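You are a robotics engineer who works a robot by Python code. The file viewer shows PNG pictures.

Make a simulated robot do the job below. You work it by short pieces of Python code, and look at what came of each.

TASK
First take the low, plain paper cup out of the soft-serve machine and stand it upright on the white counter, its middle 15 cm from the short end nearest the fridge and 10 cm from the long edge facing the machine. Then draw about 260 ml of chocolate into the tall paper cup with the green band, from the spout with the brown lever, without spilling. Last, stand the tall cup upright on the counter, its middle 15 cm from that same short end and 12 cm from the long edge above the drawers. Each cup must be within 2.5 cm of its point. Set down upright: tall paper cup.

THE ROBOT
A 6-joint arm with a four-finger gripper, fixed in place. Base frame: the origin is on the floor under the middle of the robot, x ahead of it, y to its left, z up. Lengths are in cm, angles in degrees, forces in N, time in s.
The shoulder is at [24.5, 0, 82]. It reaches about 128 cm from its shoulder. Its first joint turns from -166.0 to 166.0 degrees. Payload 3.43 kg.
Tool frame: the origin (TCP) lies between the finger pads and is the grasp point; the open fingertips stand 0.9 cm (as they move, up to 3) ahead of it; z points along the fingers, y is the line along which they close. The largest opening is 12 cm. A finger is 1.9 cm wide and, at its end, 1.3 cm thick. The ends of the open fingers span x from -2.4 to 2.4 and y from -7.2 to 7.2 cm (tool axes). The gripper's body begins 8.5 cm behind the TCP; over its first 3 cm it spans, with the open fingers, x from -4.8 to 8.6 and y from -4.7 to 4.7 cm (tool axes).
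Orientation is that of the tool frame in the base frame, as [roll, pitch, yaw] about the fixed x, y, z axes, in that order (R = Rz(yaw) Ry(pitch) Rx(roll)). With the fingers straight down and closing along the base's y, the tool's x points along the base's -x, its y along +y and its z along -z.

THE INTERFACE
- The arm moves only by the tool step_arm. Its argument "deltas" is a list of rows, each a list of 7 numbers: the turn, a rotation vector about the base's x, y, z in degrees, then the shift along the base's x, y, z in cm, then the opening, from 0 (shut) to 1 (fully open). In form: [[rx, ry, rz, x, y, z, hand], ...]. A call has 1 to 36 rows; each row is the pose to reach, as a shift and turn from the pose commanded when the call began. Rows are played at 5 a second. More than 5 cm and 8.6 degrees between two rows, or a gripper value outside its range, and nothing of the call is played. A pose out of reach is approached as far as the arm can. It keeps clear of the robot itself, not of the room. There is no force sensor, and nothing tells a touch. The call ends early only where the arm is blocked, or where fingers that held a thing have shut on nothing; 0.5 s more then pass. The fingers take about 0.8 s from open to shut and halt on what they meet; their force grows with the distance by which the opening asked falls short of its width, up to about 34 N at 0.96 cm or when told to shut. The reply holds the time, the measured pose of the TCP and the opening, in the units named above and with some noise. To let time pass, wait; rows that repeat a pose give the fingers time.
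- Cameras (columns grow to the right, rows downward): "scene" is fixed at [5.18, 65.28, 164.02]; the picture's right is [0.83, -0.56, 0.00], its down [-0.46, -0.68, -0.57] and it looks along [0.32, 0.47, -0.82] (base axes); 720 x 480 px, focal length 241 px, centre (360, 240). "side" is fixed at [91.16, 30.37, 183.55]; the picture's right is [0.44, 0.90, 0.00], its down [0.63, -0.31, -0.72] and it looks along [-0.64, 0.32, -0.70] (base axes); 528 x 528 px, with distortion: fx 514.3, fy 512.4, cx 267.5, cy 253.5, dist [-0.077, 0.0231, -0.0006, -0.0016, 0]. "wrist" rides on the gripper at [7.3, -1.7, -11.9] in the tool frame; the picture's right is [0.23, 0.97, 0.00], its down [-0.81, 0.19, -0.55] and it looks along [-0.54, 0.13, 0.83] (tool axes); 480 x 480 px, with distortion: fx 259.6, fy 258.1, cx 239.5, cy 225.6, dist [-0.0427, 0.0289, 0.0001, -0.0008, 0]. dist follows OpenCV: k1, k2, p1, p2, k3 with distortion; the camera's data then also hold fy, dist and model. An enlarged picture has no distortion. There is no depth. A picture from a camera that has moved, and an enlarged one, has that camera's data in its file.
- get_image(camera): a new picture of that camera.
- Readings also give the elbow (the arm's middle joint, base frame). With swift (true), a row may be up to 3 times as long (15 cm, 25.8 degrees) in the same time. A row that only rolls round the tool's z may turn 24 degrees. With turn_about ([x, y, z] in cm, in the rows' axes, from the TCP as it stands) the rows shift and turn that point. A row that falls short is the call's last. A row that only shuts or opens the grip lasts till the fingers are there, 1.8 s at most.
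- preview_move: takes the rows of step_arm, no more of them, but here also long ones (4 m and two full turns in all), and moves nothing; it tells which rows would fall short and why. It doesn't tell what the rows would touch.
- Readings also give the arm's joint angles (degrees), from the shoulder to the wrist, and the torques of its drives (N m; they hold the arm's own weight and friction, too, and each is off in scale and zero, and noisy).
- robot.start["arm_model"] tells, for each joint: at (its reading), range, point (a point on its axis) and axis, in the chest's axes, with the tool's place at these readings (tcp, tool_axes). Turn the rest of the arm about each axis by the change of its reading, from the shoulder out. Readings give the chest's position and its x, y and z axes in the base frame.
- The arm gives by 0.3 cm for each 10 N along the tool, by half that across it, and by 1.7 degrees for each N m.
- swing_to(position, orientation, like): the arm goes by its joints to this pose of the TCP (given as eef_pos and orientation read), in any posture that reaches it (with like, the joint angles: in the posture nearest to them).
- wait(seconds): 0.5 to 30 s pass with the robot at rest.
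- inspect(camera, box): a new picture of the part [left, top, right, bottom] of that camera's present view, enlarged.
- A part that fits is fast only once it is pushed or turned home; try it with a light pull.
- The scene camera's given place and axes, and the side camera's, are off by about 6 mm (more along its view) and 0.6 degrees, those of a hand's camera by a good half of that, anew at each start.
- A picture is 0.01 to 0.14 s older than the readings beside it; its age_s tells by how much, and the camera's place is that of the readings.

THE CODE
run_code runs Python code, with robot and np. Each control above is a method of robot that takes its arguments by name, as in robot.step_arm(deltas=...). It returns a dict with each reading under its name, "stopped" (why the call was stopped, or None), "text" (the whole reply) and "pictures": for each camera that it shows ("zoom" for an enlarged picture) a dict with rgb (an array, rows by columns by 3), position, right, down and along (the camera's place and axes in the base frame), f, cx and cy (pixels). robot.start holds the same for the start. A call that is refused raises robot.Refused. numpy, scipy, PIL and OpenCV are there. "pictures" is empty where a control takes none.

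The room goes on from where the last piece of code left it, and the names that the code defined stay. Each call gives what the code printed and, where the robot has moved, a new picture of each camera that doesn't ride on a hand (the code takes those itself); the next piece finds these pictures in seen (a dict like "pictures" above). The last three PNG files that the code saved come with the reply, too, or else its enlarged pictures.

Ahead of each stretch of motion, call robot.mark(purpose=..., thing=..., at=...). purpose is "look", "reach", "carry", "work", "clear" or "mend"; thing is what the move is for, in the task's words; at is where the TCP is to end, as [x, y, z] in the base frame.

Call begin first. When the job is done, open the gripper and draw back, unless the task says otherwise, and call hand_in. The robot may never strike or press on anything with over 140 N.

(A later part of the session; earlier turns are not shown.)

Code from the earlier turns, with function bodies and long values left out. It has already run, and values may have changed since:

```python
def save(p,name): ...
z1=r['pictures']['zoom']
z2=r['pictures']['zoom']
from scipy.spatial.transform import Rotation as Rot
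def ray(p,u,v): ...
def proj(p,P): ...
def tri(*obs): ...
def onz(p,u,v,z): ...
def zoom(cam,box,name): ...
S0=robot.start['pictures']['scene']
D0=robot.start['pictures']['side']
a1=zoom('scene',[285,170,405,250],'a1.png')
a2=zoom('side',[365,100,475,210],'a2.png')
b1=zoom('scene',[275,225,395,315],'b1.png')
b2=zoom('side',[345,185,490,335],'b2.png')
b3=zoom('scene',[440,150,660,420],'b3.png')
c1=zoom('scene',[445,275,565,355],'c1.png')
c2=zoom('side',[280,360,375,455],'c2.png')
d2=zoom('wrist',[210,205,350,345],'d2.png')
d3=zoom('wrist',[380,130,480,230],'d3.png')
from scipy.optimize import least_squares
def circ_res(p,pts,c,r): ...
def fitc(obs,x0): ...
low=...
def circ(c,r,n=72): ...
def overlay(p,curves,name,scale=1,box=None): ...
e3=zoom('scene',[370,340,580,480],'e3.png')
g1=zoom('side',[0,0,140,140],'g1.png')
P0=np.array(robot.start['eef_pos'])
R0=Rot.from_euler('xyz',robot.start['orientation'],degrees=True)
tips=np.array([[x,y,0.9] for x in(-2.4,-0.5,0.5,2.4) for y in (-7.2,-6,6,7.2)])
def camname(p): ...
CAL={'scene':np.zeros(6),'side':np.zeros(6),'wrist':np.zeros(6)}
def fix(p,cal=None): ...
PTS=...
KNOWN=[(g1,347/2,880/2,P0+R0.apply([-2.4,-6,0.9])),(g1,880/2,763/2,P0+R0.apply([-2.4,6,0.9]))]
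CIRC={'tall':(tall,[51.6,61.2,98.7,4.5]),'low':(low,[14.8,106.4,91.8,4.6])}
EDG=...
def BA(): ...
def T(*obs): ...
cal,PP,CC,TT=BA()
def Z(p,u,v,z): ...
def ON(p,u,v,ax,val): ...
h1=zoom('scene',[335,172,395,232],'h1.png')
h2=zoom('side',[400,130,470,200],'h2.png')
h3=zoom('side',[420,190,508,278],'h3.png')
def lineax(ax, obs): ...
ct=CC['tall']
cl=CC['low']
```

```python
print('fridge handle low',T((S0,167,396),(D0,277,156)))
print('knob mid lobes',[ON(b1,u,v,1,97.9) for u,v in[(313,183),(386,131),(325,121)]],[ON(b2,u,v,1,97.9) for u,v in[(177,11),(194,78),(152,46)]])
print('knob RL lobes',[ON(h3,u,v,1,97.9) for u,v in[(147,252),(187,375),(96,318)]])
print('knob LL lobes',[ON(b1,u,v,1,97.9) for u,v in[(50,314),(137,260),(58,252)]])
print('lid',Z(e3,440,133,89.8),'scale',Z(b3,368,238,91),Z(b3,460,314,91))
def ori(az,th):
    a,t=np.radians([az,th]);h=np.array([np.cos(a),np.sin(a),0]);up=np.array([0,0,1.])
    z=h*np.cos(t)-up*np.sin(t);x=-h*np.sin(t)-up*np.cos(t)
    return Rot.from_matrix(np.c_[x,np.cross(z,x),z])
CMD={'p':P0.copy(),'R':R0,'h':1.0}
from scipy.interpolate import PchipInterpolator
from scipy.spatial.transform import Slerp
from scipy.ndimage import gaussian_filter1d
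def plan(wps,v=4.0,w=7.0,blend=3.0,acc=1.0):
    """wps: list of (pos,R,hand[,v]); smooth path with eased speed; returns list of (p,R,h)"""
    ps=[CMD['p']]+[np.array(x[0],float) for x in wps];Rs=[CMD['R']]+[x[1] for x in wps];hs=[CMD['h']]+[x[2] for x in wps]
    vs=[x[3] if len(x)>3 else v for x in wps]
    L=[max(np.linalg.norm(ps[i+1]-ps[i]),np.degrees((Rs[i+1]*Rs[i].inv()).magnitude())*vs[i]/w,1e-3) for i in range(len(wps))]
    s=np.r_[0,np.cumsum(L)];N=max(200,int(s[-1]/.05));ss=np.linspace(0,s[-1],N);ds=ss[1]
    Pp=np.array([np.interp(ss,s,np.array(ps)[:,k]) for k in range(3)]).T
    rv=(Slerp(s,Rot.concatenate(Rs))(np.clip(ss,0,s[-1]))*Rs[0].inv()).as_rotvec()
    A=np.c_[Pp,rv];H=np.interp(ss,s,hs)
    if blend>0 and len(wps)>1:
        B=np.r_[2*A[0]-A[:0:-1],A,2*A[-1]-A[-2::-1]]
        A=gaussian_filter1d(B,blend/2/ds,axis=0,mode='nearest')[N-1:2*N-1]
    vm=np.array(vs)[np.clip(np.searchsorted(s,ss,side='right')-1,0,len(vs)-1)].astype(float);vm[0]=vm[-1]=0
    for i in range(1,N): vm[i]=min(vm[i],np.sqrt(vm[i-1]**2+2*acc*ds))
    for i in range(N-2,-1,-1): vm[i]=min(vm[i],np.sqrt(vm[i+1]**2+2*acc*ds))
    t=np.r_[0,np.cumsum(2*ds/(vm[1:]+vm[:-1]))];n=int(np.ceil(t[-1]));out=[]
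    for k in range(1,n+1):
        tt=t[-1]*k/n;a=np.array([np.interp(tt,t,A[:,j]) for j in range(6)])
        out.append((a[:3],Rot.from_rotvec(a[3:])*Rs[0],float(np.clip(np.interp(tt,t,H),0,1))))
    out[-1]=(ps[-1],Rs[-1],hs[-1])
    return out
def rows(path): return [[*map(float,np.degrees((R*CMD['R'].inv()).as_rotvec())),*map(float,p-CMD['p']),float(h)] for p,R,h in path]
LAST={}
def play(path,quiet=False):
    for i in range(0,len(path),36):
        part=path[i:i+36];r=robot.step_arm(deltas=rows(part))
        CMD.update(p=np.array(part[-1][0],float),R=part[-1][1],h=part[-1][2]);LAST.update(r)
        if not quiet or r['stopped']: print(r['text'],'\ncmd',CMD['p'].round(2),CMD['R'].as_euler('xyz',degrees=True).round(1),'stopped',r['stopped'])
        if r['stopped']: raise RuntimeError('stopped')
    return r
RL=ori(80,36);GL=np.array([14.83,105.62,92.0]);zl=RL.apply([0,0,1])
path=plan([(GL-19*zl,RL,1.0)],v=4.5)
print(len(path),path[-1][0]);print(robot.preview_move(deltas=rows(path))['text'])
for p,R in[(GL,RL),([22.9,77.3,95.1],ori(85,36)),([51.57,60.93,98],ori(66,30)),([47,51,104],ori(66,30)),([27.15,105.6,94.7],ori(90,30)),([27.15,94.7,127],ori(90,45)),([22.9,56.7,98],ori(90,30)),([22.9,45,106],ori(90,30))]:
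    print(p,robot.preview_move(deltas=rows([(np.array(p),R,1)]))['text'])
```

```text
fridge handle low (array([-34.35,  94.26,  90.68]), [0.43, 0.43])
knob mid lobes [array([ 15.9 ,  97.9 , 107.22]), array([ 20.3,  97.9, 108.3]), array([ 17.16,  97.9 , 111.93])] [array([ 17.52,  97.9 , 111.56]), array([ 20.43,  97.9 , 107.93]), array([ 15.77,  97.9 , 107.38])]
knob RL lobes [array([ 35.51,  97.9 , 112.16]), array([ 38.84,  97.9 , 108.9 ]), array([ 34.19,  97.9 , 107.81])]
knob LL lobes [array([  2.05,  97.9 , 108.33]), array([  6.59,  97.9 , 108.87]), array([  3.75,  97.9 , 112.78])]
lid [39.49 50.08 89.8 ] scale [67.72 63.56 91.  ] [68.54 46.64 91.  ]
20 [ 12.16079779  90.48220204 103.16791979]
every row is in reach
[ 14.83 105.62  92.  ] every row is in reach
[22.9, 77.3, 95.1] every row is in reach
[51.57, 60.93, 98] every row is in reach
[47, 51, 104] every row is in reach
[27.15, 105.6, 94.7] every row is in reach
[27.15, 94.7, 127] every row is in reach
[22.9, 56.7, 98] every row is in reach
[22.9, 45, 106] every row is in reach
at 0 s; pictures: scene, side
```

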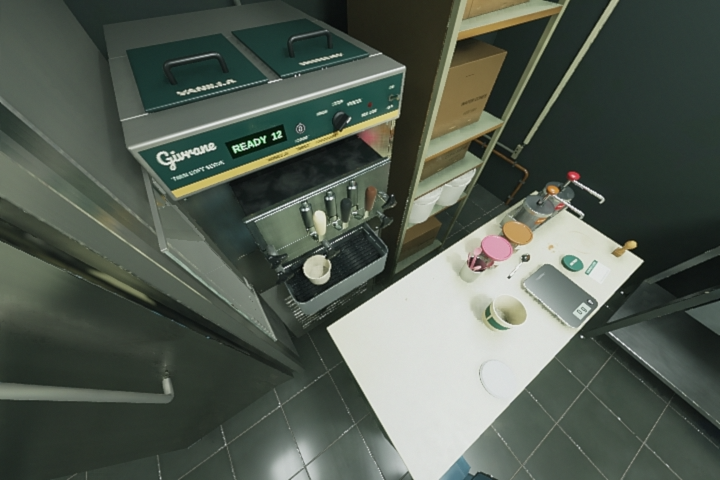

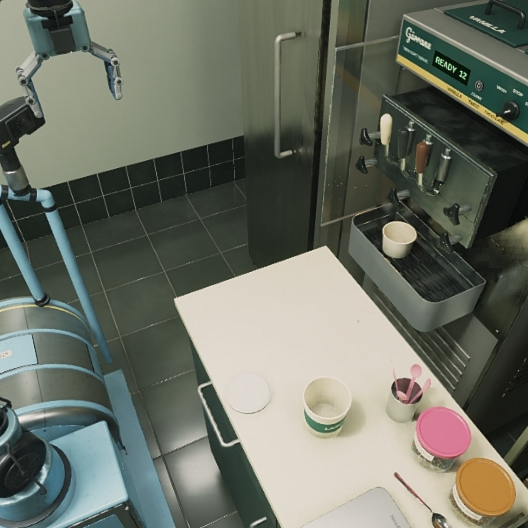

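```python
robot.mark(purpose='reach',thing='low plain paper cup',at=list(map(float,GL)))
r=play(path)
w1=robot.get_image(camera='wrist')['pictures']['wrist'];save(w1,'w1.png')
i1=zoom('wrist',[150,150,330,330],'i1.png')
i2=zoom('side',[240,110,440,310],'i2.png')
```

```text
t: 5.0
eef_pos: [11.96, 90.47, 103.39]
orientation: [179.7, 54.2, -100.5]
opening: 11.97
joint angles: [-103.9, 24.0, 0.0, 102.9, -30.0, 42.3, 37.3]
joint torques: [1.36, -40.08, 1.32, -22.42, -0.61, -1.26, 0.01]
elbow: [19.79, 19.54, 127.36]
joints allow a turn about the tool's z of: [130.0, -200.0]
chest position: [25.65, -0.06, 81.64]
chest axes: [[0.9999, 0.0, -0.0131], [0.0, 1.0, -0.0001], [0.0131, 0.0001, 0.9999]] 
cmd [ 12.16  90.48 103.17] [ 180.   54. -100.] stopped None
at 5 s; pictures: scene, side, w1.png, i1.png, i2.png
```

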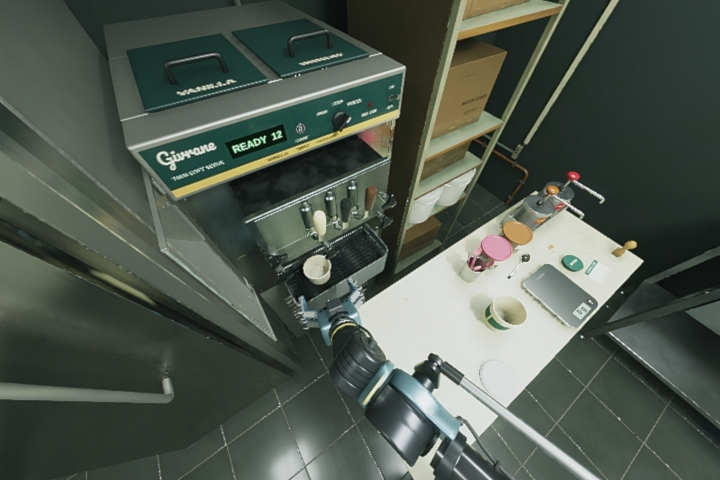

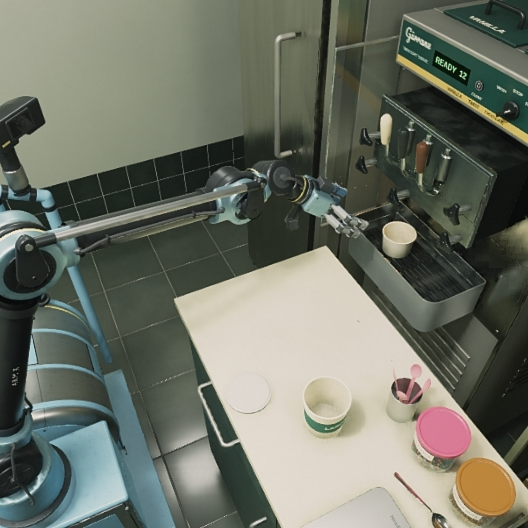

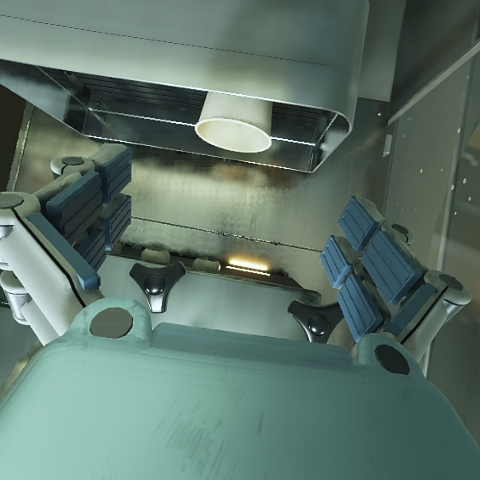

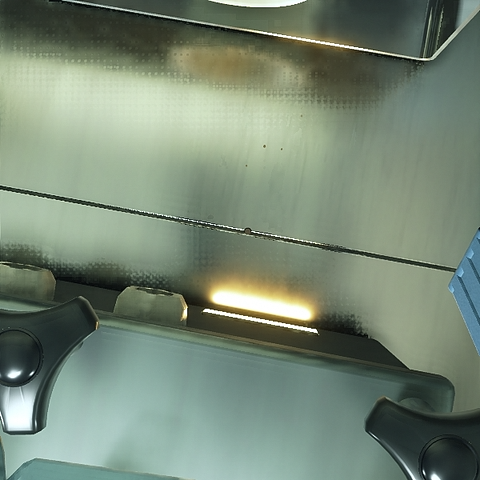

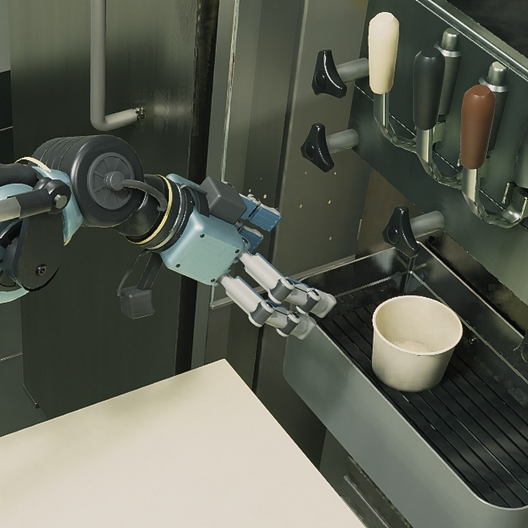

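```python
P1=np.array(r['eef_pos']);R1=Rot.from_euler('xyz',r['orientation'],degrees=True)
def boxpts(lo,hi,n=20):
    out=[]
    for ax in range(3):
        k=[i for i in range(3) if i!=ax]
        for a in(lo,hi):
            for b in(lo,hi):
                for t in np.linspace(lo[ax],hi[ax],n):
                    p=[0,0,0];p[ax]=t;p[k[0]]=a[k[0]];p[k[1]]=b[k[1]];out.append(p)
    return np.array(out)
i3=zoom('side',[275,155,375,255],'i3.png')
BX=[([-3.1,-4.7,-15],[3.1,4.7,-8.5]),([-4.8,-1.8,-13],[-3,1.8,-8.5]),([6,-3,-14.5],[9.3,0,-11])]
overlay(fix(i3),[P1+R1.apply(boxpts(*b)) for b in BX]+[P1+R1.apply(tips)],'i3.png',2)
i4=zoom('wrist',[120,210,230,320],'i4.png')
overlay(fix(i4),[circ([x,105.62,106.2],1.2,20) for x in(15.18,21.15,27.15)]+[np.array([[17.84,97.37,108.59]])],'i4.png',2)
i5=zoom('wrist',[175,65,295,185],'i5.png')
overlay(fix(i5),[circ(cl[:3],cl[3]),np.array([[x,96.4,92.35] for x in np.arange(5,30,.5)])],'i5.png',2)
```

```text
at 5 s; pictures: i3.png, i4.png, i5.png
```

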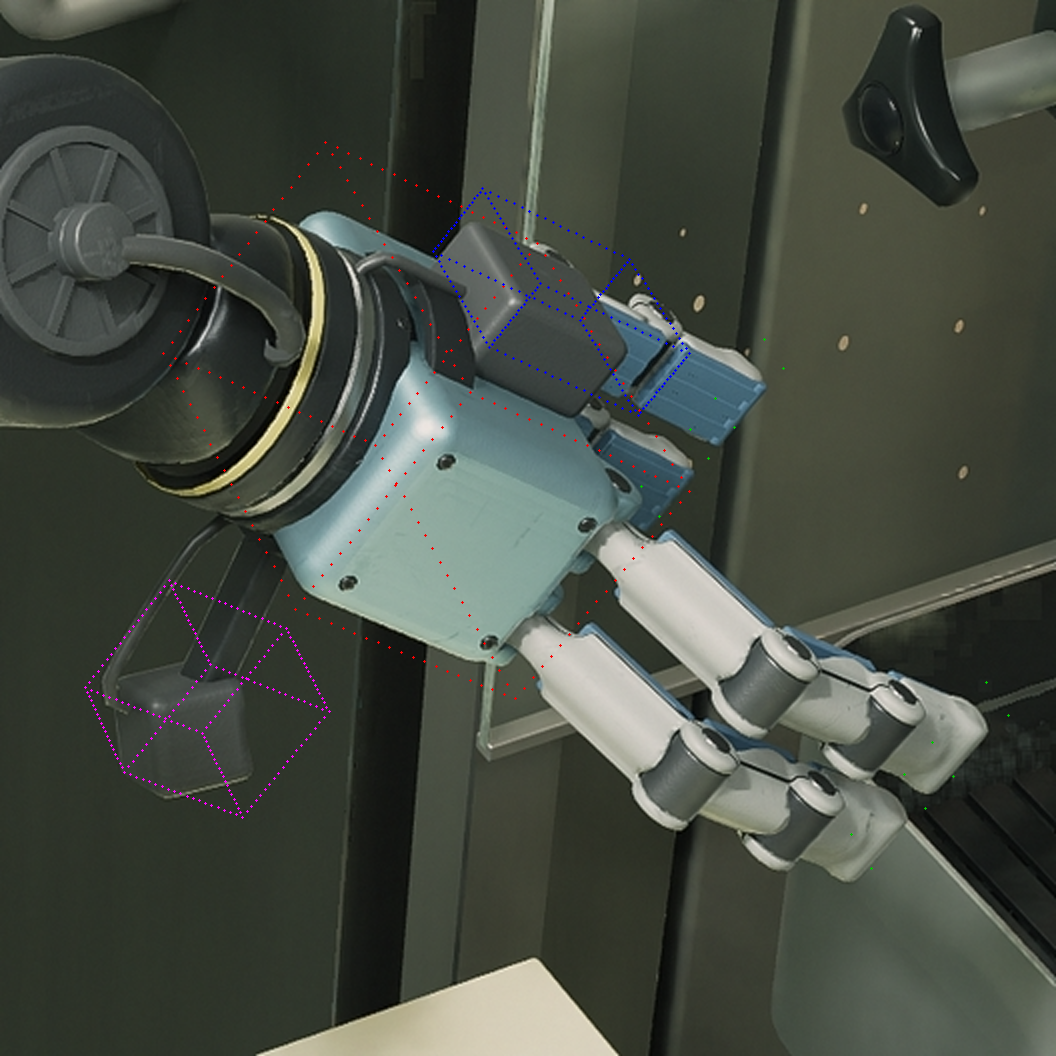

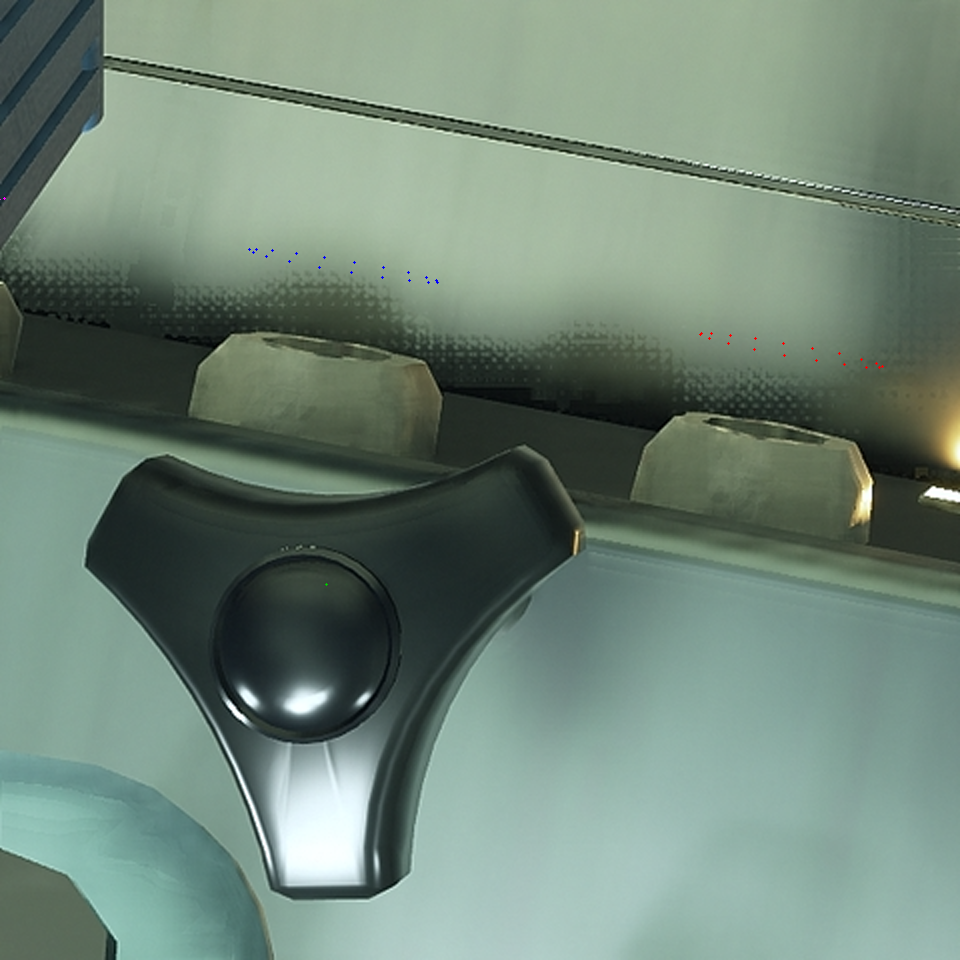

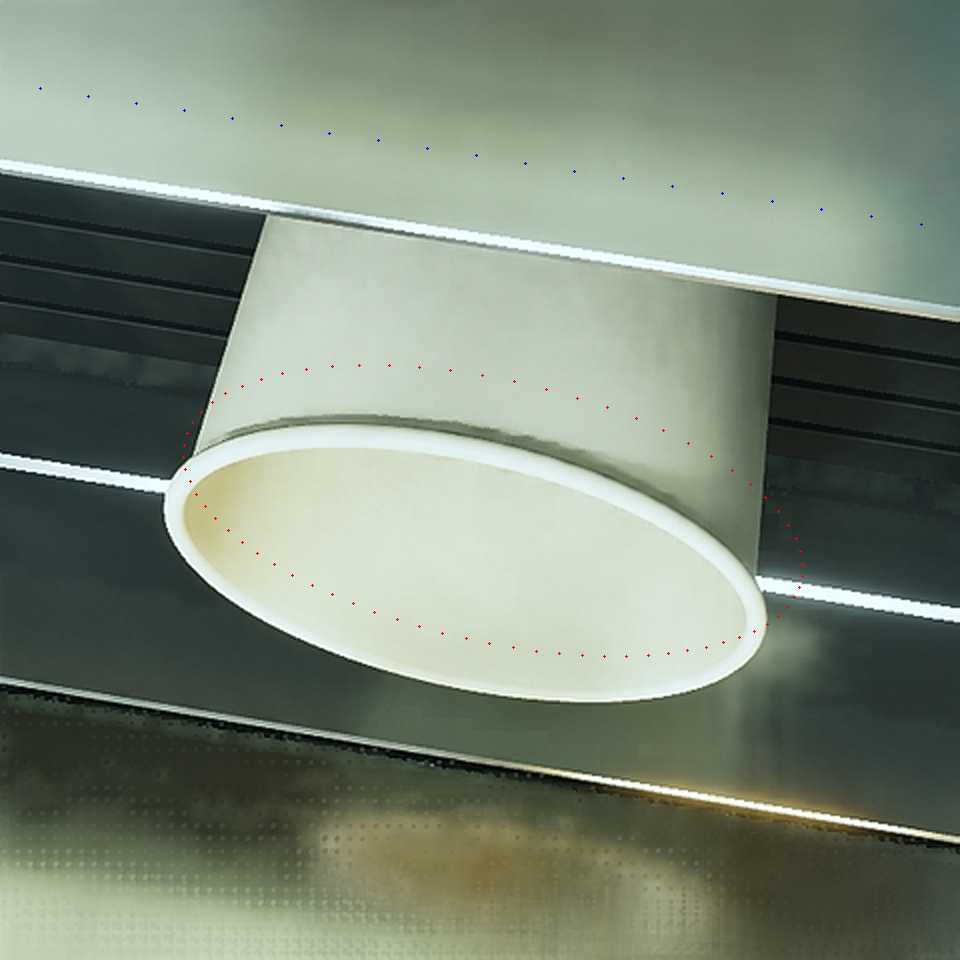

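```python
j1=zoom('scene',[285,272,381,336],'j1.png')
j2=zoom('wrist',[0,130,230,360],'j2.png');overlay(j2,[],'j2.png',2)
j3=zoom('wrist',[275,180,480,385],'j3.png');overlay(j3,[],'j3.png',2)
```

```text
at 5 s; pictures: j1.png, j2.png, j3.png
```

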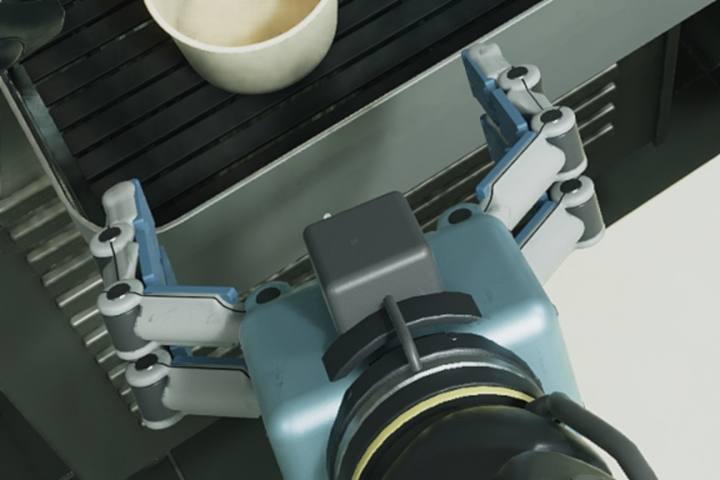

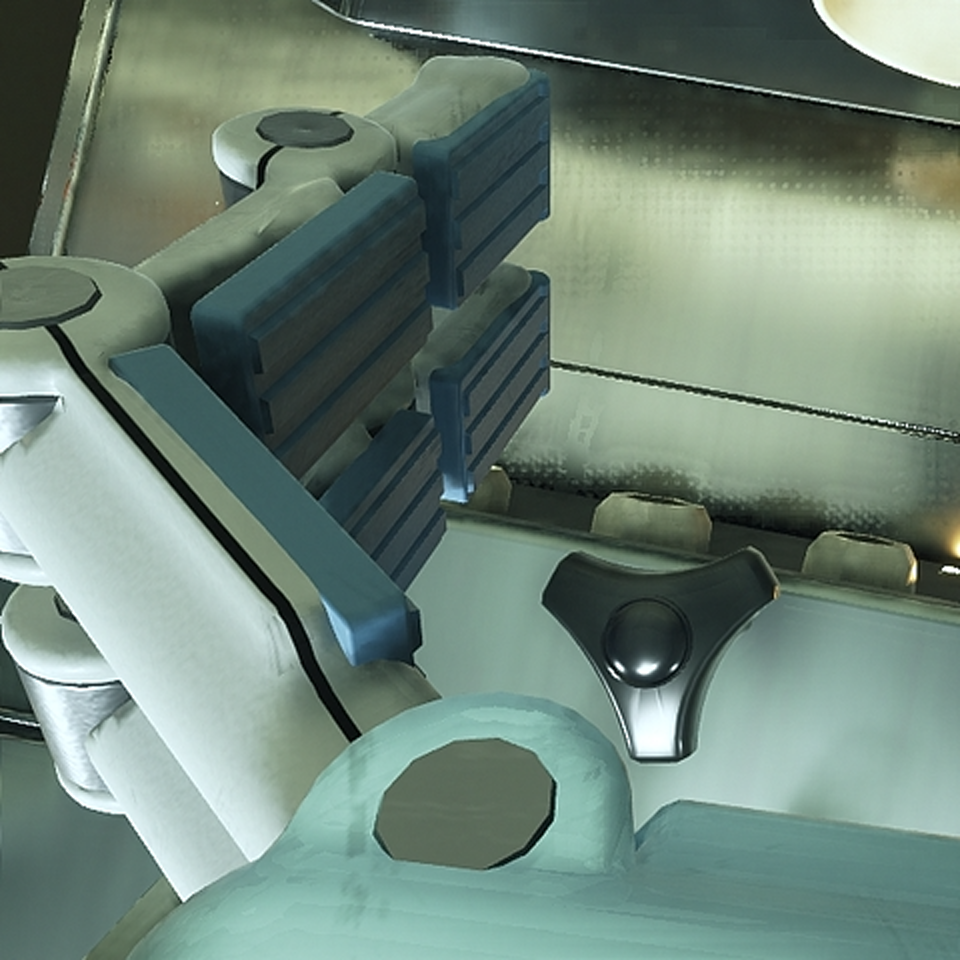

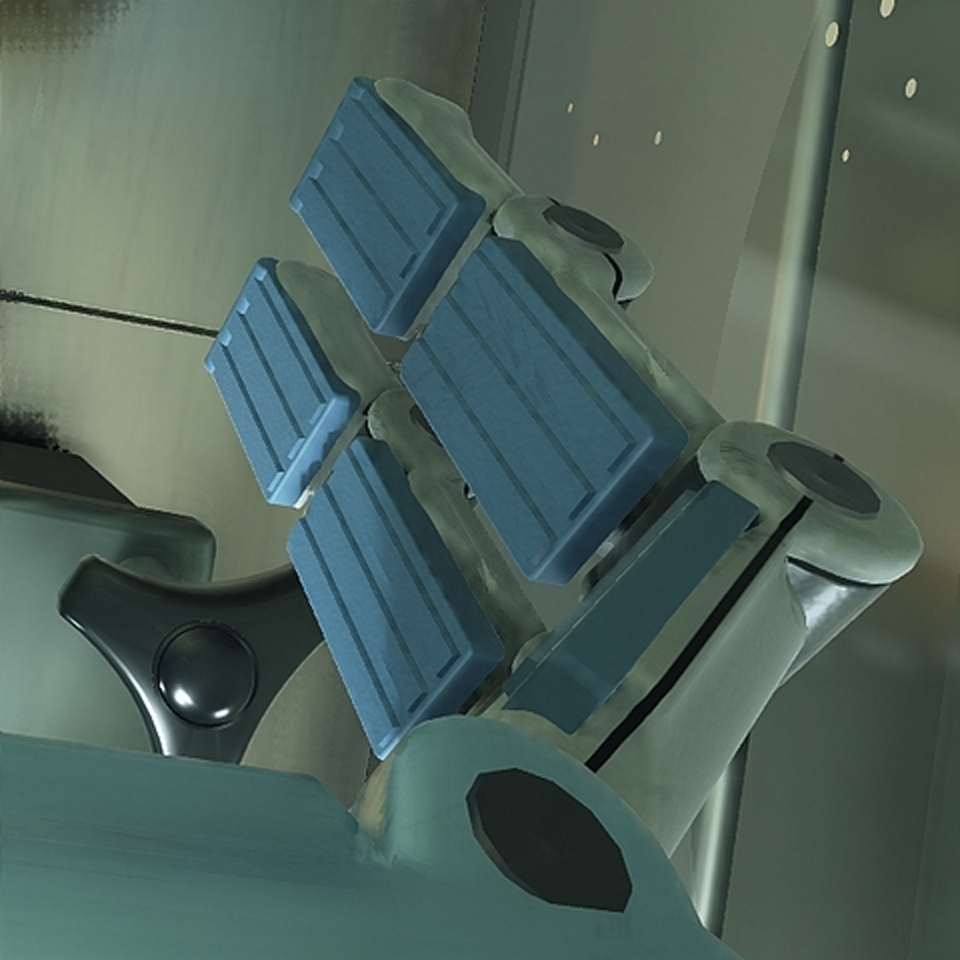

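```python
def H(u,v): return ((u+.5)/2-.5,(v+.5)/2-.5)
POSE={0:(P0,R0),1:(P1,R1)}
GR=[('B',-1,-1,0,g1,*H(348,428)),('B',-1,1,0,g1,*H(644,375)),('B',-1,1,1,j1,268,295),('B',-1,-1,1,j1,460,216),('B',-1,-1,1,i3,*H(620,482)),('B',1,-1,1,j2,*H(465,801)),('B',1,1,1,j3,*H(548,837)),
('M',-1,-1,0,g1,*H(191,619)),('M',-1,1,0,g1,*H(872,487)),('M',-1,1,1,j1,118,291),('M',-1,-1,1,j1,551,115),('M',-1,-1,1,i3,*H(797,648)),('M',1,-1,1,j2,*H(33,295)),('M',1,1,1,j3,*H(822,477)),
('D',-1,-1,0,g1,*H(249,765)),('D',-1,1,0,g1,*H(899,631)),('D',-1,1,1,j1,109,235),('D',-1,-1,1,j1,517,72),('D',-1,-1,1,i3,*H(904,692)),('D',1,-1,1,j2,*H(305,129)),('D',1,1,1,j3,*H(582,227)),
('T',-1,-1,0,g1,*H(347,880)),('T',-1,1,0,g1,*H(876,763)),('T',-1,1,1,j1,139,179),('T',-1,-1,1,j1,461,51),('T',-1,1,1,i3,*H(766,387)),('T',1,-1,1,j2,*H(549,72)),('T',-1,-1,1,j2,*H(551,392)),('T',1,1,1,j3,*H(356,77)),('T',-1,1,1,j3,*H(203,362))]
PTS['kmid']=[(b1,349,157),(b2,167,51),(a2,120,471),(i4,*H(306,645))]
PTS['kLL']=[(b1,91,289),(z2,140,179),(i3,*H(883,117)),(j3,*H(206,674))]
CIRC['low']=(low+[(i5,[H(164,505),H(350,423),H(600,474),H(767,620),H(590,702),H(330,652)])],[14.8,105.6,92.2,4.5])
LIN={'trayF':(0,[(b1,250,390),(b1,580,191),(b2,100,204),(b2,250,368),(d3,300,339),(d3,200,468),(i5,*H(0,165)),(i5,*H(959,313))],[96.4,92.3])}
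def BA2(verbose=True):
    names=list(PTS);cn=list(CIRC);ln=list(LIN);gn='BMDT'
    x0=np.r_[np.zeros(18),np.concatenate([tri(*PTS[n])[0] for n in names]),np.concatenate([CIRC[n][1] for n in cn]),np.concatenate([LIN[n][2] for n in ln]),[2.8,3,-9,2.4,7,-5,2.4,7,-2,2.3,6,.9],[89,0,87.5,45,7.8]]
    def un(x):
        cal={'scene':x[:6],'side':x[6:12],'wrist':x[12:18]};k=18
        P={n:x[k+3*i:k+3*i+3] for i,n in enumerate(names)};k+=3*len(names)
        C={n:x[k+4*i:k+4*i+4] for i,n in enumerate(cn)};k+=4*len(cn)
        L={n:x[k+2*i:k+2*i+2] for i,n in enumerate(ln)};k+=2*len(ln)
        G={n:x[k+3*i:k+3*i+3] for i,n in enumerate(gn)};k+=12
        return cal,P,C,L,G,x[k:]
    lab=[]
    def res(x):
        cal,P,C,L,G,T=un(x);r=[];lab.clear()
        def add(l,v): r.extend(list(v));lab.extend([l]*len(v))
        for n,s in(('scene',1),('side',1),('wrist',.55)): add(n,cal[n]/(np.array([.35,.35,.6,.35,.35,.35])*s))
        cache={}
        def F(p):
            if id(p) not in cache: cache[id(p)]=fix(p,cal)
            return cache[id(p)]
        def pr(p,u,v,X,s):
            q=F(p);z=(X-q['position'])@q['along']
            return (proj(q,X)[0]-[u,v])*z/q['f']/s
        for n in names:
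            for p,u,v in PTS[n]: add(n+camname(p),pr(p,u,v,P[n],.08))
        for n,sx,sy,k,p,u,v in GR: add(n+str(k)+camname(p),pr(p,u,v,POSE[k][0]+POSE[k][1].apply(G[n]*[sx,sy,1]),.08))
        add('tip',(G['T']-[2.35,6,.85])/.15)
        for n in cn:
            for p,pts in CIRC[n][0]: add(n+camname(p),np.array(circ_res(F(p),pts,C[n][:3],C[n][3]))/.12)
        for n in ln:
            kk=[i for i in range(3) if i!=LIN[n][0]]
            for p,u,v in LIN[n][1]:
                o,d=ray(F(p),u,v);nn=np.array([-d[kk[1]],d[kk[0]]]);nn/=np.linalg.norm(nn);add(n,[nn@(L[n]-o[kk])/.1])
        z,th,yM,yD,xF=T;c,s=np.cos(np.radians(th)),np.sin(np.radians(th))
        for e,p,u,v in EDG:
            o,d=ray(F(p),u,v);X=o+d*(z-o[2])/d[2];a=c*X[0]+s*X[1];b=-s*X[0]+c*X[1]
            add('edge'+e,[{'M':b-yM,'D':b-yD,'F':a-xF}[e]/.15])
        for n in('cM','cD','spot'): add('z'+n,[(P[n][2]-z)/.05])
        add('lev',[(P['brown'][2]-P['white'][2])/.05,(P['p1'][2]-P['p3'][2])/.05])
        add('guard',(P['guardT']-P['guardB'])[:2]/.3)
        return np.array(r)
    s=least_squares(res,x0,loss='soft_l1')
    cal,P,C,L,G,T=un(s.x)
    print('rms',np.sqrt((s.fun**2).mean()),[(lab[i],round(s.fun[i],1)) for i in np.argsort(-np.abs(s.fun))[:10]])
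    for D in(cal,P,C,L,G):
        for k in D: print(k,D[k].round(2))
    print('table z,th,yM,yD,xF',[round(float(a),2) for a in T])
    return cal,P,C,L,G,T
cal,PP,CC,LL,GG,TT=BA2();CAL.update(cal)
```

```text
rms 0.6348251823697442 [('cDside', np.float64(-5.1)), ('edgeD', np.float64(-1.9)), ('kmidside', np.float64(-1.6)), ('edgeF', np.float64(-1.6)), ('lowwrist', np.float64(1.5)), ('edgeM', np.float64(1.4)), ('trayF', np.float64(-1.4)), ('wrist', np.float64(1.4)), ('cDwrist', np.float64(1.3)), ('wrist', np.float64(1.3))]
scene [-0.24 -0.27 -0.09  0.33  0.24  0.04]
side [-0.44  0.01  0.24  0.24 -0.26  0.21]
wrist [-0.04  0.27 -0.4  -0.1   0.02  0.25]
brown [ 27.29  94.15 130.45]
black [ 21.27  94.19 130.39]
white [ 15.34  94.21 130.46]
p3 [ 27.28 101.5  127.31]
p2 [ 21.3  101.53 127.31]
p1 [ 15.34 101.51 127.31]
cM [ 8.06 87.33 90.07]
cD [ 7.75 44.67 90.04]
spoon [66.53 67.24 90.56]
spot [33.48 80.92 90.08]
guardT [ -7.5   95.36 136.11]
guardB [-7.13 95.41 82.32]
count [ 21.55 112.02 136.3 ]
dispTL [  6.95 112.17 138.25]
dispBR [ 18.29 112.28 134.74]
kmid [ 18.04  97.24 109.5 ]
kLL [  4.44  97.31 110.24]
tall [51.52 60.91 99.51  4.45]
low [ 15.03 105.52  93.15   4.54]
trayF [96.3  93.22]
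B [ 2.41  3.09 -9.06]
M [ 2.4   7.31 -5.74]
D [ 2.41  7.23 -2.37]
T [2.33 6.   0.66]
table z,th,yM,yD,xF [90.06, -0.17, 87.43, 44.89, 7.76]
at 5 s; pictures: none, as the robot has not moved
```

```python
cl=CC['low'];ct=CC['tall']
print('spouts',ON(i4,*H(767,431),0,15.34),ON(i4,*H(327,348),0,21.3))
print('low bottom',fitc([(fix(b1),[(278,318),(240,307),(316,299)]),(fix(b2),[(188,257),(150,241),(220,249)]),(fix(d3),[(400,249),(314,330)])],[14.8,105.6,86,3.5]))
GL=cl[:3]-[0,0,.25]-0.6*zl
robot.mark(purpose='reach',thing='low plain paper cup',at=list(map(float,GL)))
r=play(plan([(GL,RL,0.95)],v=3,acc=.7))
k1=robot.get_image(camera='wrist')['pictures']['wrist'];overlay(fix(k1),[circ(cl[:3],cl[3])],'k1.png',2)
k2=zoom('side',[320,170,450,300],'k2.png')
k3=zoom('scene',[260,230,380,310],'k3.png')
```

```text
spouts [ 15.34 105.59 107.61] [ 21.3  105.52 107.59]
low bottom (array([ 14.97, 105.52,  87.14,   3.64]), np.float64(0.11))
t: 7.5
eef_pos: [14.55, 105.08, 93.34]
orientation: [179.5, 54.1, -100.5]
opening: 11.58
joint angles: [-99.8, 42.9, 0.0, 103.9, -25.8, 40.5, 31.9]
joint torques: [1.35, -52.25, 1.59, -22.02, -0.49, -1.5, -0.01]
elbow: [18.57, 33.5, 118.18]
joints allow a turn about the tool's z of: [140.0, -200.0]
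chest position: [25.65, -0.06, 81.64]
chest axes: [[0.9999, 0.0, -0.0132], [0.0, 1.0, -0.0001], [0.0132, 0.0001, 0.9999]] 
cmd [ 14.94 105.04  93.25] [ 180.   54. -100.] stopped None
at 8 s; pictures: scene, side, k1.png, k2.png, k3.png
```

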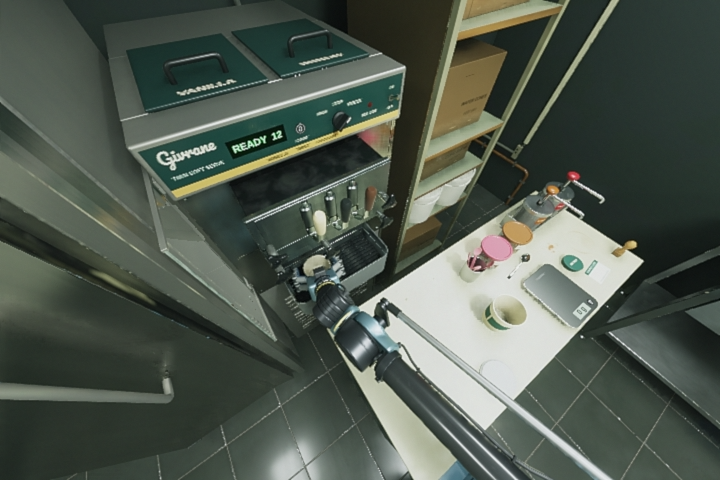

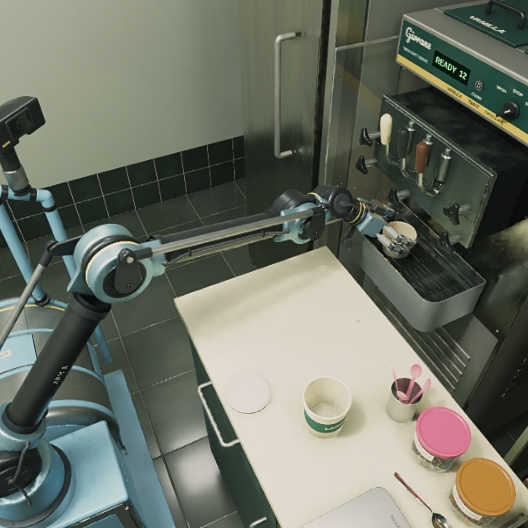

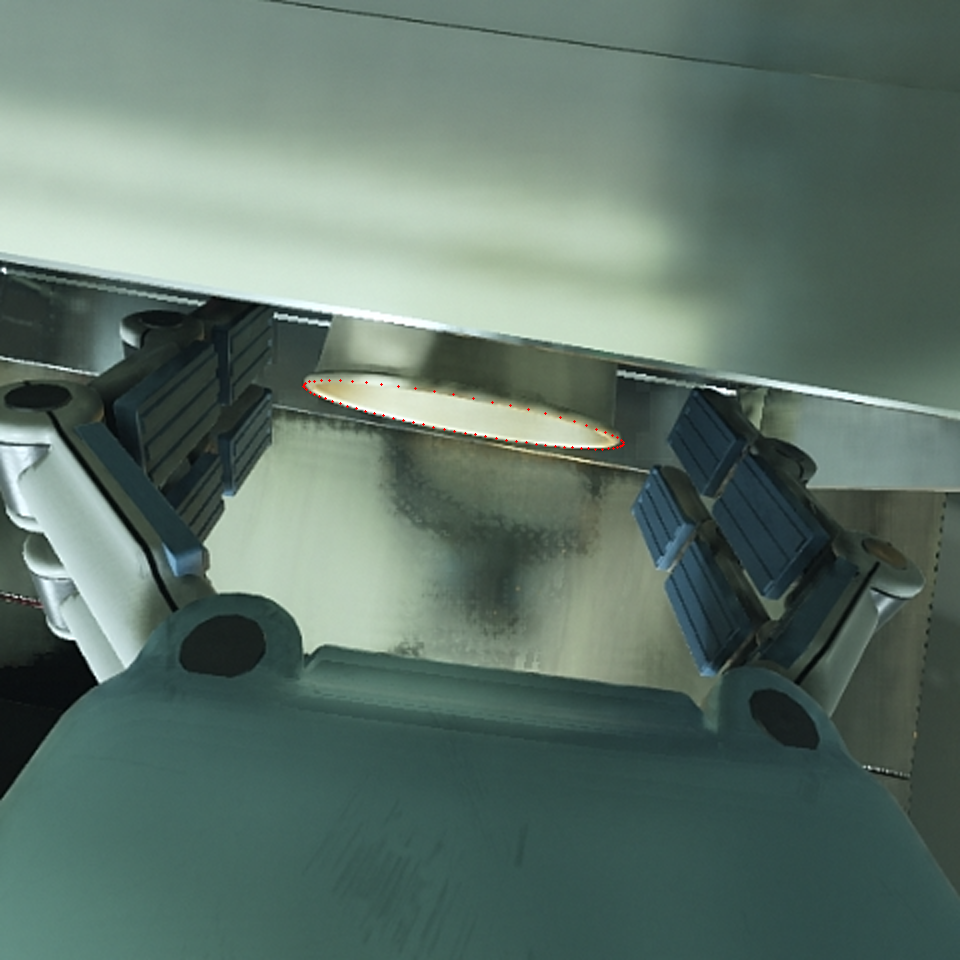

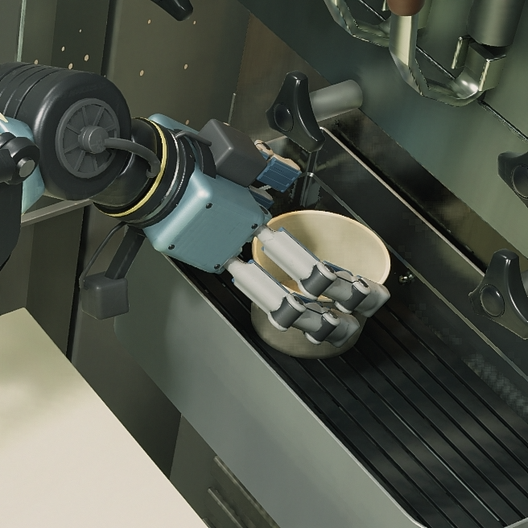

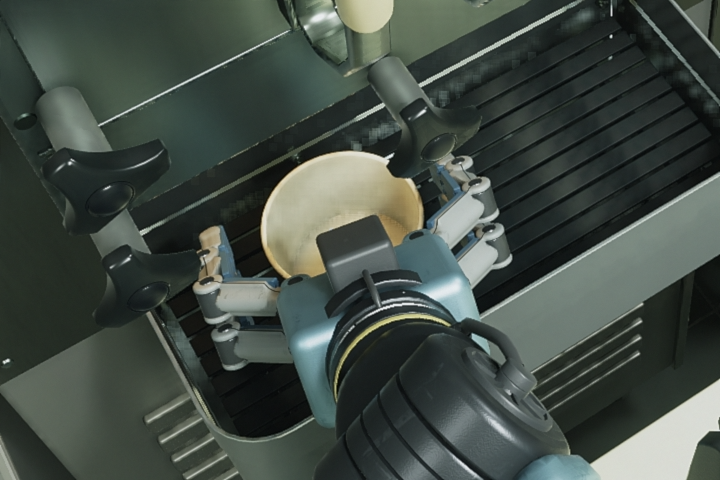

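```python
p=CMD['p']+[0.35,0,0]
r=play([(p,RL,.87),(p,RL,.79),(p,RL,.715)])
k1=robot.get_image(camera='wrist')['pictures']['wrist'];overlay(fix(k1),[circ(cl[:3],cl[3])],'k1.png',2)
k2=zoom('side',[350,195,440,285],'k2.png')
k3=zoom('scene',[272,238,362,298],'k3.png')
```

```text
t: 8.8
eef_pos: [14.95, 105.16, 93.43]
orientation: [179.2, 54.0, -100.6]
opening: 8.58
joint angles: [-99.6, 43.0, 0.0, 103.9, -25.4, 40.3, 31.5]
joint torques: [1.18, -51.66, 1.56, -22.05, -0.47, -1.48, -0.01]
elbow: [18.74, 33.43, 118.83]
joints allow a turn about the tool's z of: [140.0, -200.0]
chest position: [25.65, -0.06, 81.64]
chest axes: [[0.9999, 0.0, -0.0132], [0.0, 1.0, -0.0001], [0.0132, 0.0001, 0.9999]] 
cmd [ 15.29 105.04  93.25] [ 180.   54. -100.] stopped None
at 9 s; pictures: scene, side, k1.png, k2.png, k3.png
```

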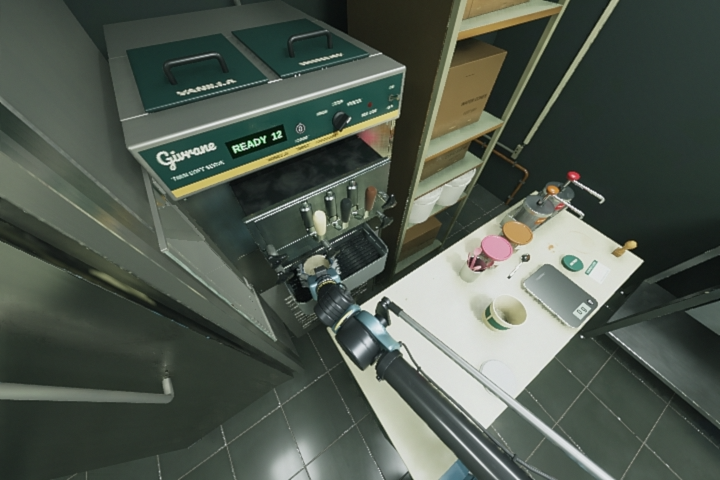

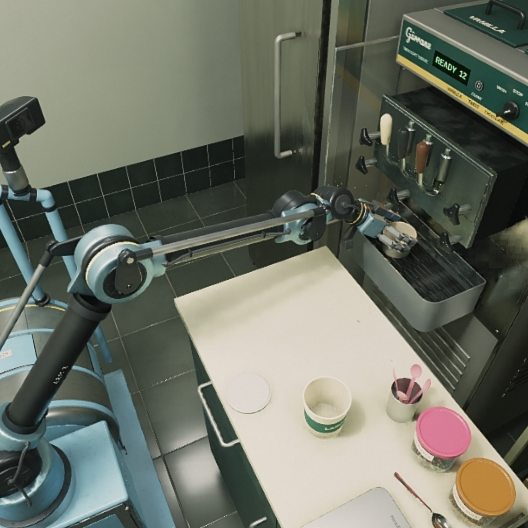

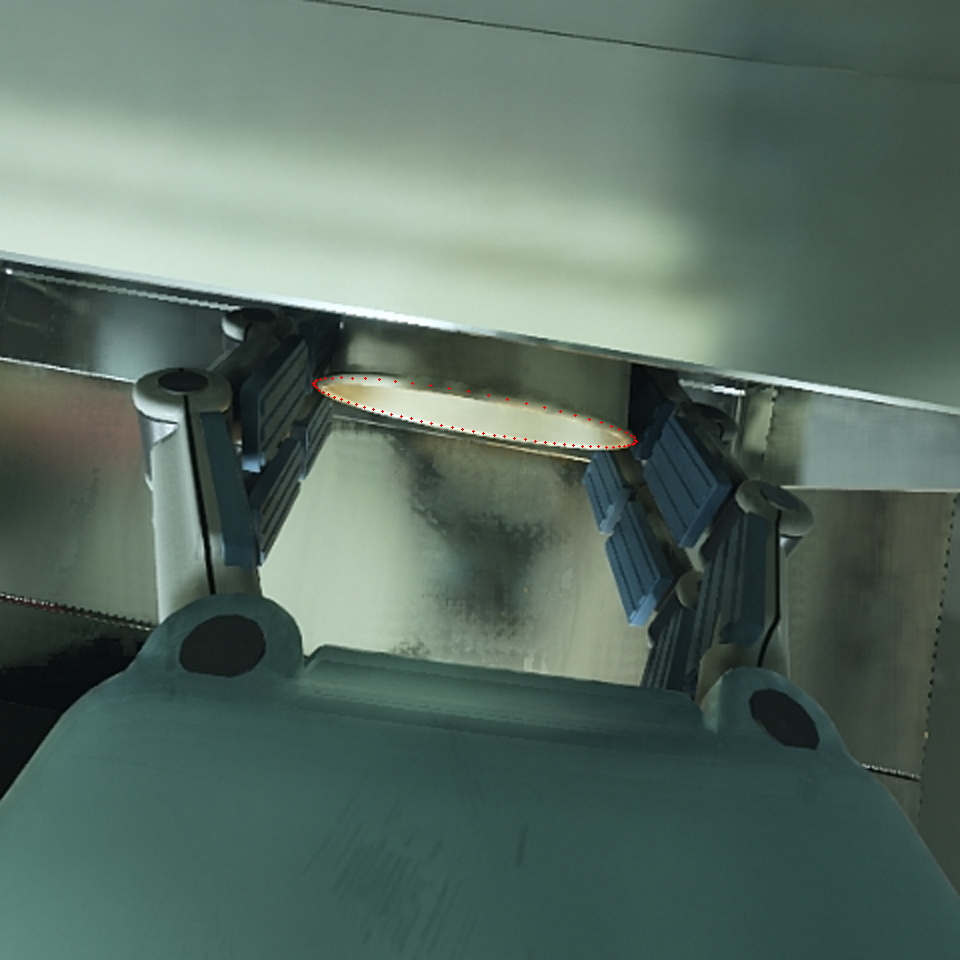

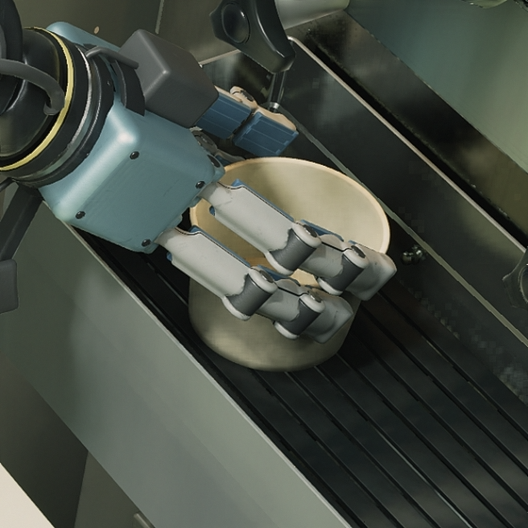

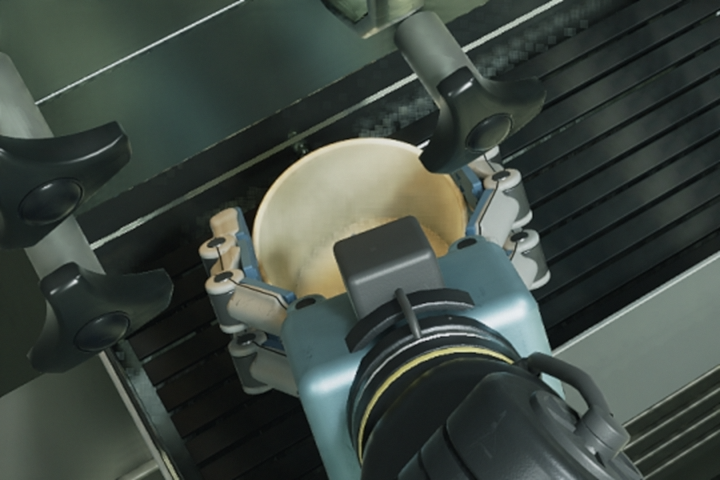

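```python
r=play([(p,RL,.678)])
k1=robot.get_image(camera='wrist')['pictures']['wrist'];overlay(fix(k1),[circ(cl[:3],cl[3])],'k1.png',2)
k2=zoom('side',[350,195,440,285],'k2.png')
# clearance model
def cyl_y(x,z,y0,y1,r): return np.array([[x+r*np.cos(t),y,z+r*np.sin(t)] for t in np.linspace(0,2*np.pi,16) for y in np.arange(y0,y1+.1,.6)])
def knob(x,z,angs):
    o=[cyl_y(x,z,97,103,1.0),cyl_y(x,z,97,98.8,1.4)]
    for a in angs: o.append(cyl_y(x+2.1*np.cos(np.radians(a)),z+2.1*np.sin(np.radians(a)),97.1,98.9,.6))
    return np.vstack(o)
xs=np.arange(3.6,39.3,.4)
ENV={'kmid':knob(18.04,109.5,(-22,98,218)),'kLL':knob(4.44,110.24,(-22,98,218)),'kRL':knob(36.3,110.1,(-18,102,222)),
'plate':np.array([[x,y,108.4] for x in xs for y in(103,104)]),
'spouts':np.vstack([circ([x,105.55,107.5],1.5,16) for x in(15.34,21.3,27.3)]),
'trayF':np.array([[x,y,z] for x in xs for y in(96.2,96.5) for z in np.arange(93.25,84,-.6)]),
'trayL':np.array([[3.9,y,z] for y in np.arange(98,113,.4) for z in(93.3,91,89)]+[[4.7,97.2,93.3]]),
'trayB':np.array([[x,112.8,z] for x in xs for z in(93.3,91,89)]),
'counter':np.array([[x,y,90.06] for x in np.arange(8,62,1.) for y in np.arange(45.4,87.5,1.)])}
def gboxes(op):
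    yM=op/2+1.31;zM=-9.06+np.sqrt(5.37**2-(yM-3.09)**2);zt=zM+6.6
    B=[([-2.5,-4.7,-15],[2.5,4.7,-8.3]),([-4.8,-1.8,-14.5],[-2.4,1.8,-9.3]),([2,-3.2,-15.5],[9.3,0,-11]),([-3.7,-3.7,-20],[3.7,3.7,-14]),([-4.5,-6,-29],[4.5,6,-20])]
    for s in(-1,1):
        ys=sorted([s*op/2,s*(yM+.85)]);B.append(([-2.4,ys[0],zM-.9],[2.4,ys[1],zt]))
        for f in(.25,.5,.75):
            y=3.09+f*(yM-3.09);z=-9.06+f*(zM+9.06);B.append(([-2.4,s*y-.9,z-.9],[2.4,s*y+.9,z+.9]))
    return B
def clear(path,cup=None,env=None):
    out={}
    dense=[];pp=(CMD['p'],CMD['R'],CMD['h'])
    for q in path:
        for f in(.25,.5,.75,1): dense.append((pp[0]+f*(q[0]-pp[0]),Rot.from_rotvec(f*(q[1]*pp[1].inv()).as_rotvec())*pp[1],pp[2]+f*(q[2]-pp[2])))
        pp=q
    for n,E in (env or ENV).items():
        best=99;bc=99
        for p,R,h in dense:
            Q=R.inv().apply(E-p)
            for lo,hi in gboxes(h*12): best=min(best,np.linalg.norm(np.maximum(0,np.maximum(lo-Q,Q-hi)),axis=1).min())
            if cup is not None:
                c,ax,hh,rt,rb=cup;D=Q-c;a=-(D@ax);rad=np.linalg.norm(D+np.outer(a,ax),axis=1)
                d=np.hypot(np.maximum(0,rad-(rt+(rb-rt)*np.clip(a/hh,0,1))),np.maximum(0,np.maximum(-a,a-hh)));bc=min(bc,d.min())
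        out[n]=(round(float(best),1),round(float(bc),1))
    return out
def meas(r): return np.array(r['eef_pos']),Rot.from_euler('xyz',r['orientation'],degrees=True)
Pm,Rm=meas(r);cupL=(Rm.inv().apply(cl[:3]-Pm),Rm.inv().apply([0,0,1]),6.0,4.55,3.7);print(cupL)
zT,th,yM,yD,xF=TT;c_,s_=np.cos(np.radians(th)),np.sin(np.radians(th))
def tab(a,b): return np.array([c_*a-s_*b,s_*a+c_*b])
TL=tab(xF+15,yM-10);TTall=tab(xF+15,yD+12);print(TL,TTall)
DL=np.r_[TL,zT+6.0]-RL.apply(cupL[0]);print(DL)
path=plan([([13.2,103.2,97.5],RL,.678,2),([12.0,101.3,101.2],RL,.678,2),([11.8,93,101.8],RL,.678,2.5),([DL[0],DL[1]+1,101],RL,.678,3.5),(DL+[0,0,1.5],RL,.678,2),(DL+[0,0,.5],RL,.678,.7)],blend=2.5,acc=.7)
print(len(path),clear(path,cupL))
```

```text
t: 10.2
eef_pos: [14.93, 105.11, 93.47]
orientation: [179.9, 54.0, -100.5]
opening: 8.28
joint angles: [-99.6, 42.9, 0.0, 103.9, -25.6, 40.5, 31.4]
joint torques: [0.96, -51.64, 1.46, -22.18, -0.35, -1.41, -0.04]
elbow: [19.17, 33.4, 118.45]
joints allow a turn about the tool's z of: [140.0, -200.0]
chest position: [25.65, -0.06, 81.64]
chest axes: [[0.9999, 0.0, -0.0132], [0.0, 1.0, -0.0001], [0.0132, 0.0001, 0.9999]] 
cmd [ 15.29 105.04  93.25] [ 180.   54. -100.] stopped None
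(array([ 0.01032369, -0.02166417,  0.52824624]), array([-0.80901699,  0.00102588, -0.58778436]), 6.0, 4.55, 3.7)
[22.99134529 77.35958714] [22.92881486 56.82128545]
[22.89685365 76.94845739 96.38137329]
20 {'kmid': (1.3, 6.2), 'kLL': (1.2, 7.6), 'kRL': (15.2, 17.3), 'plate': (4.3, 7.3), 'spouts': (5.3, 6.5), 'trayF': (2.1, 1.5), 'trayL': (3.4, 4.1), 'trayB': (3.5, 2.8), 'counter': (3.5, 0.5)}
at 10 s; pictures: scene, side, k1.png, k2.png
```

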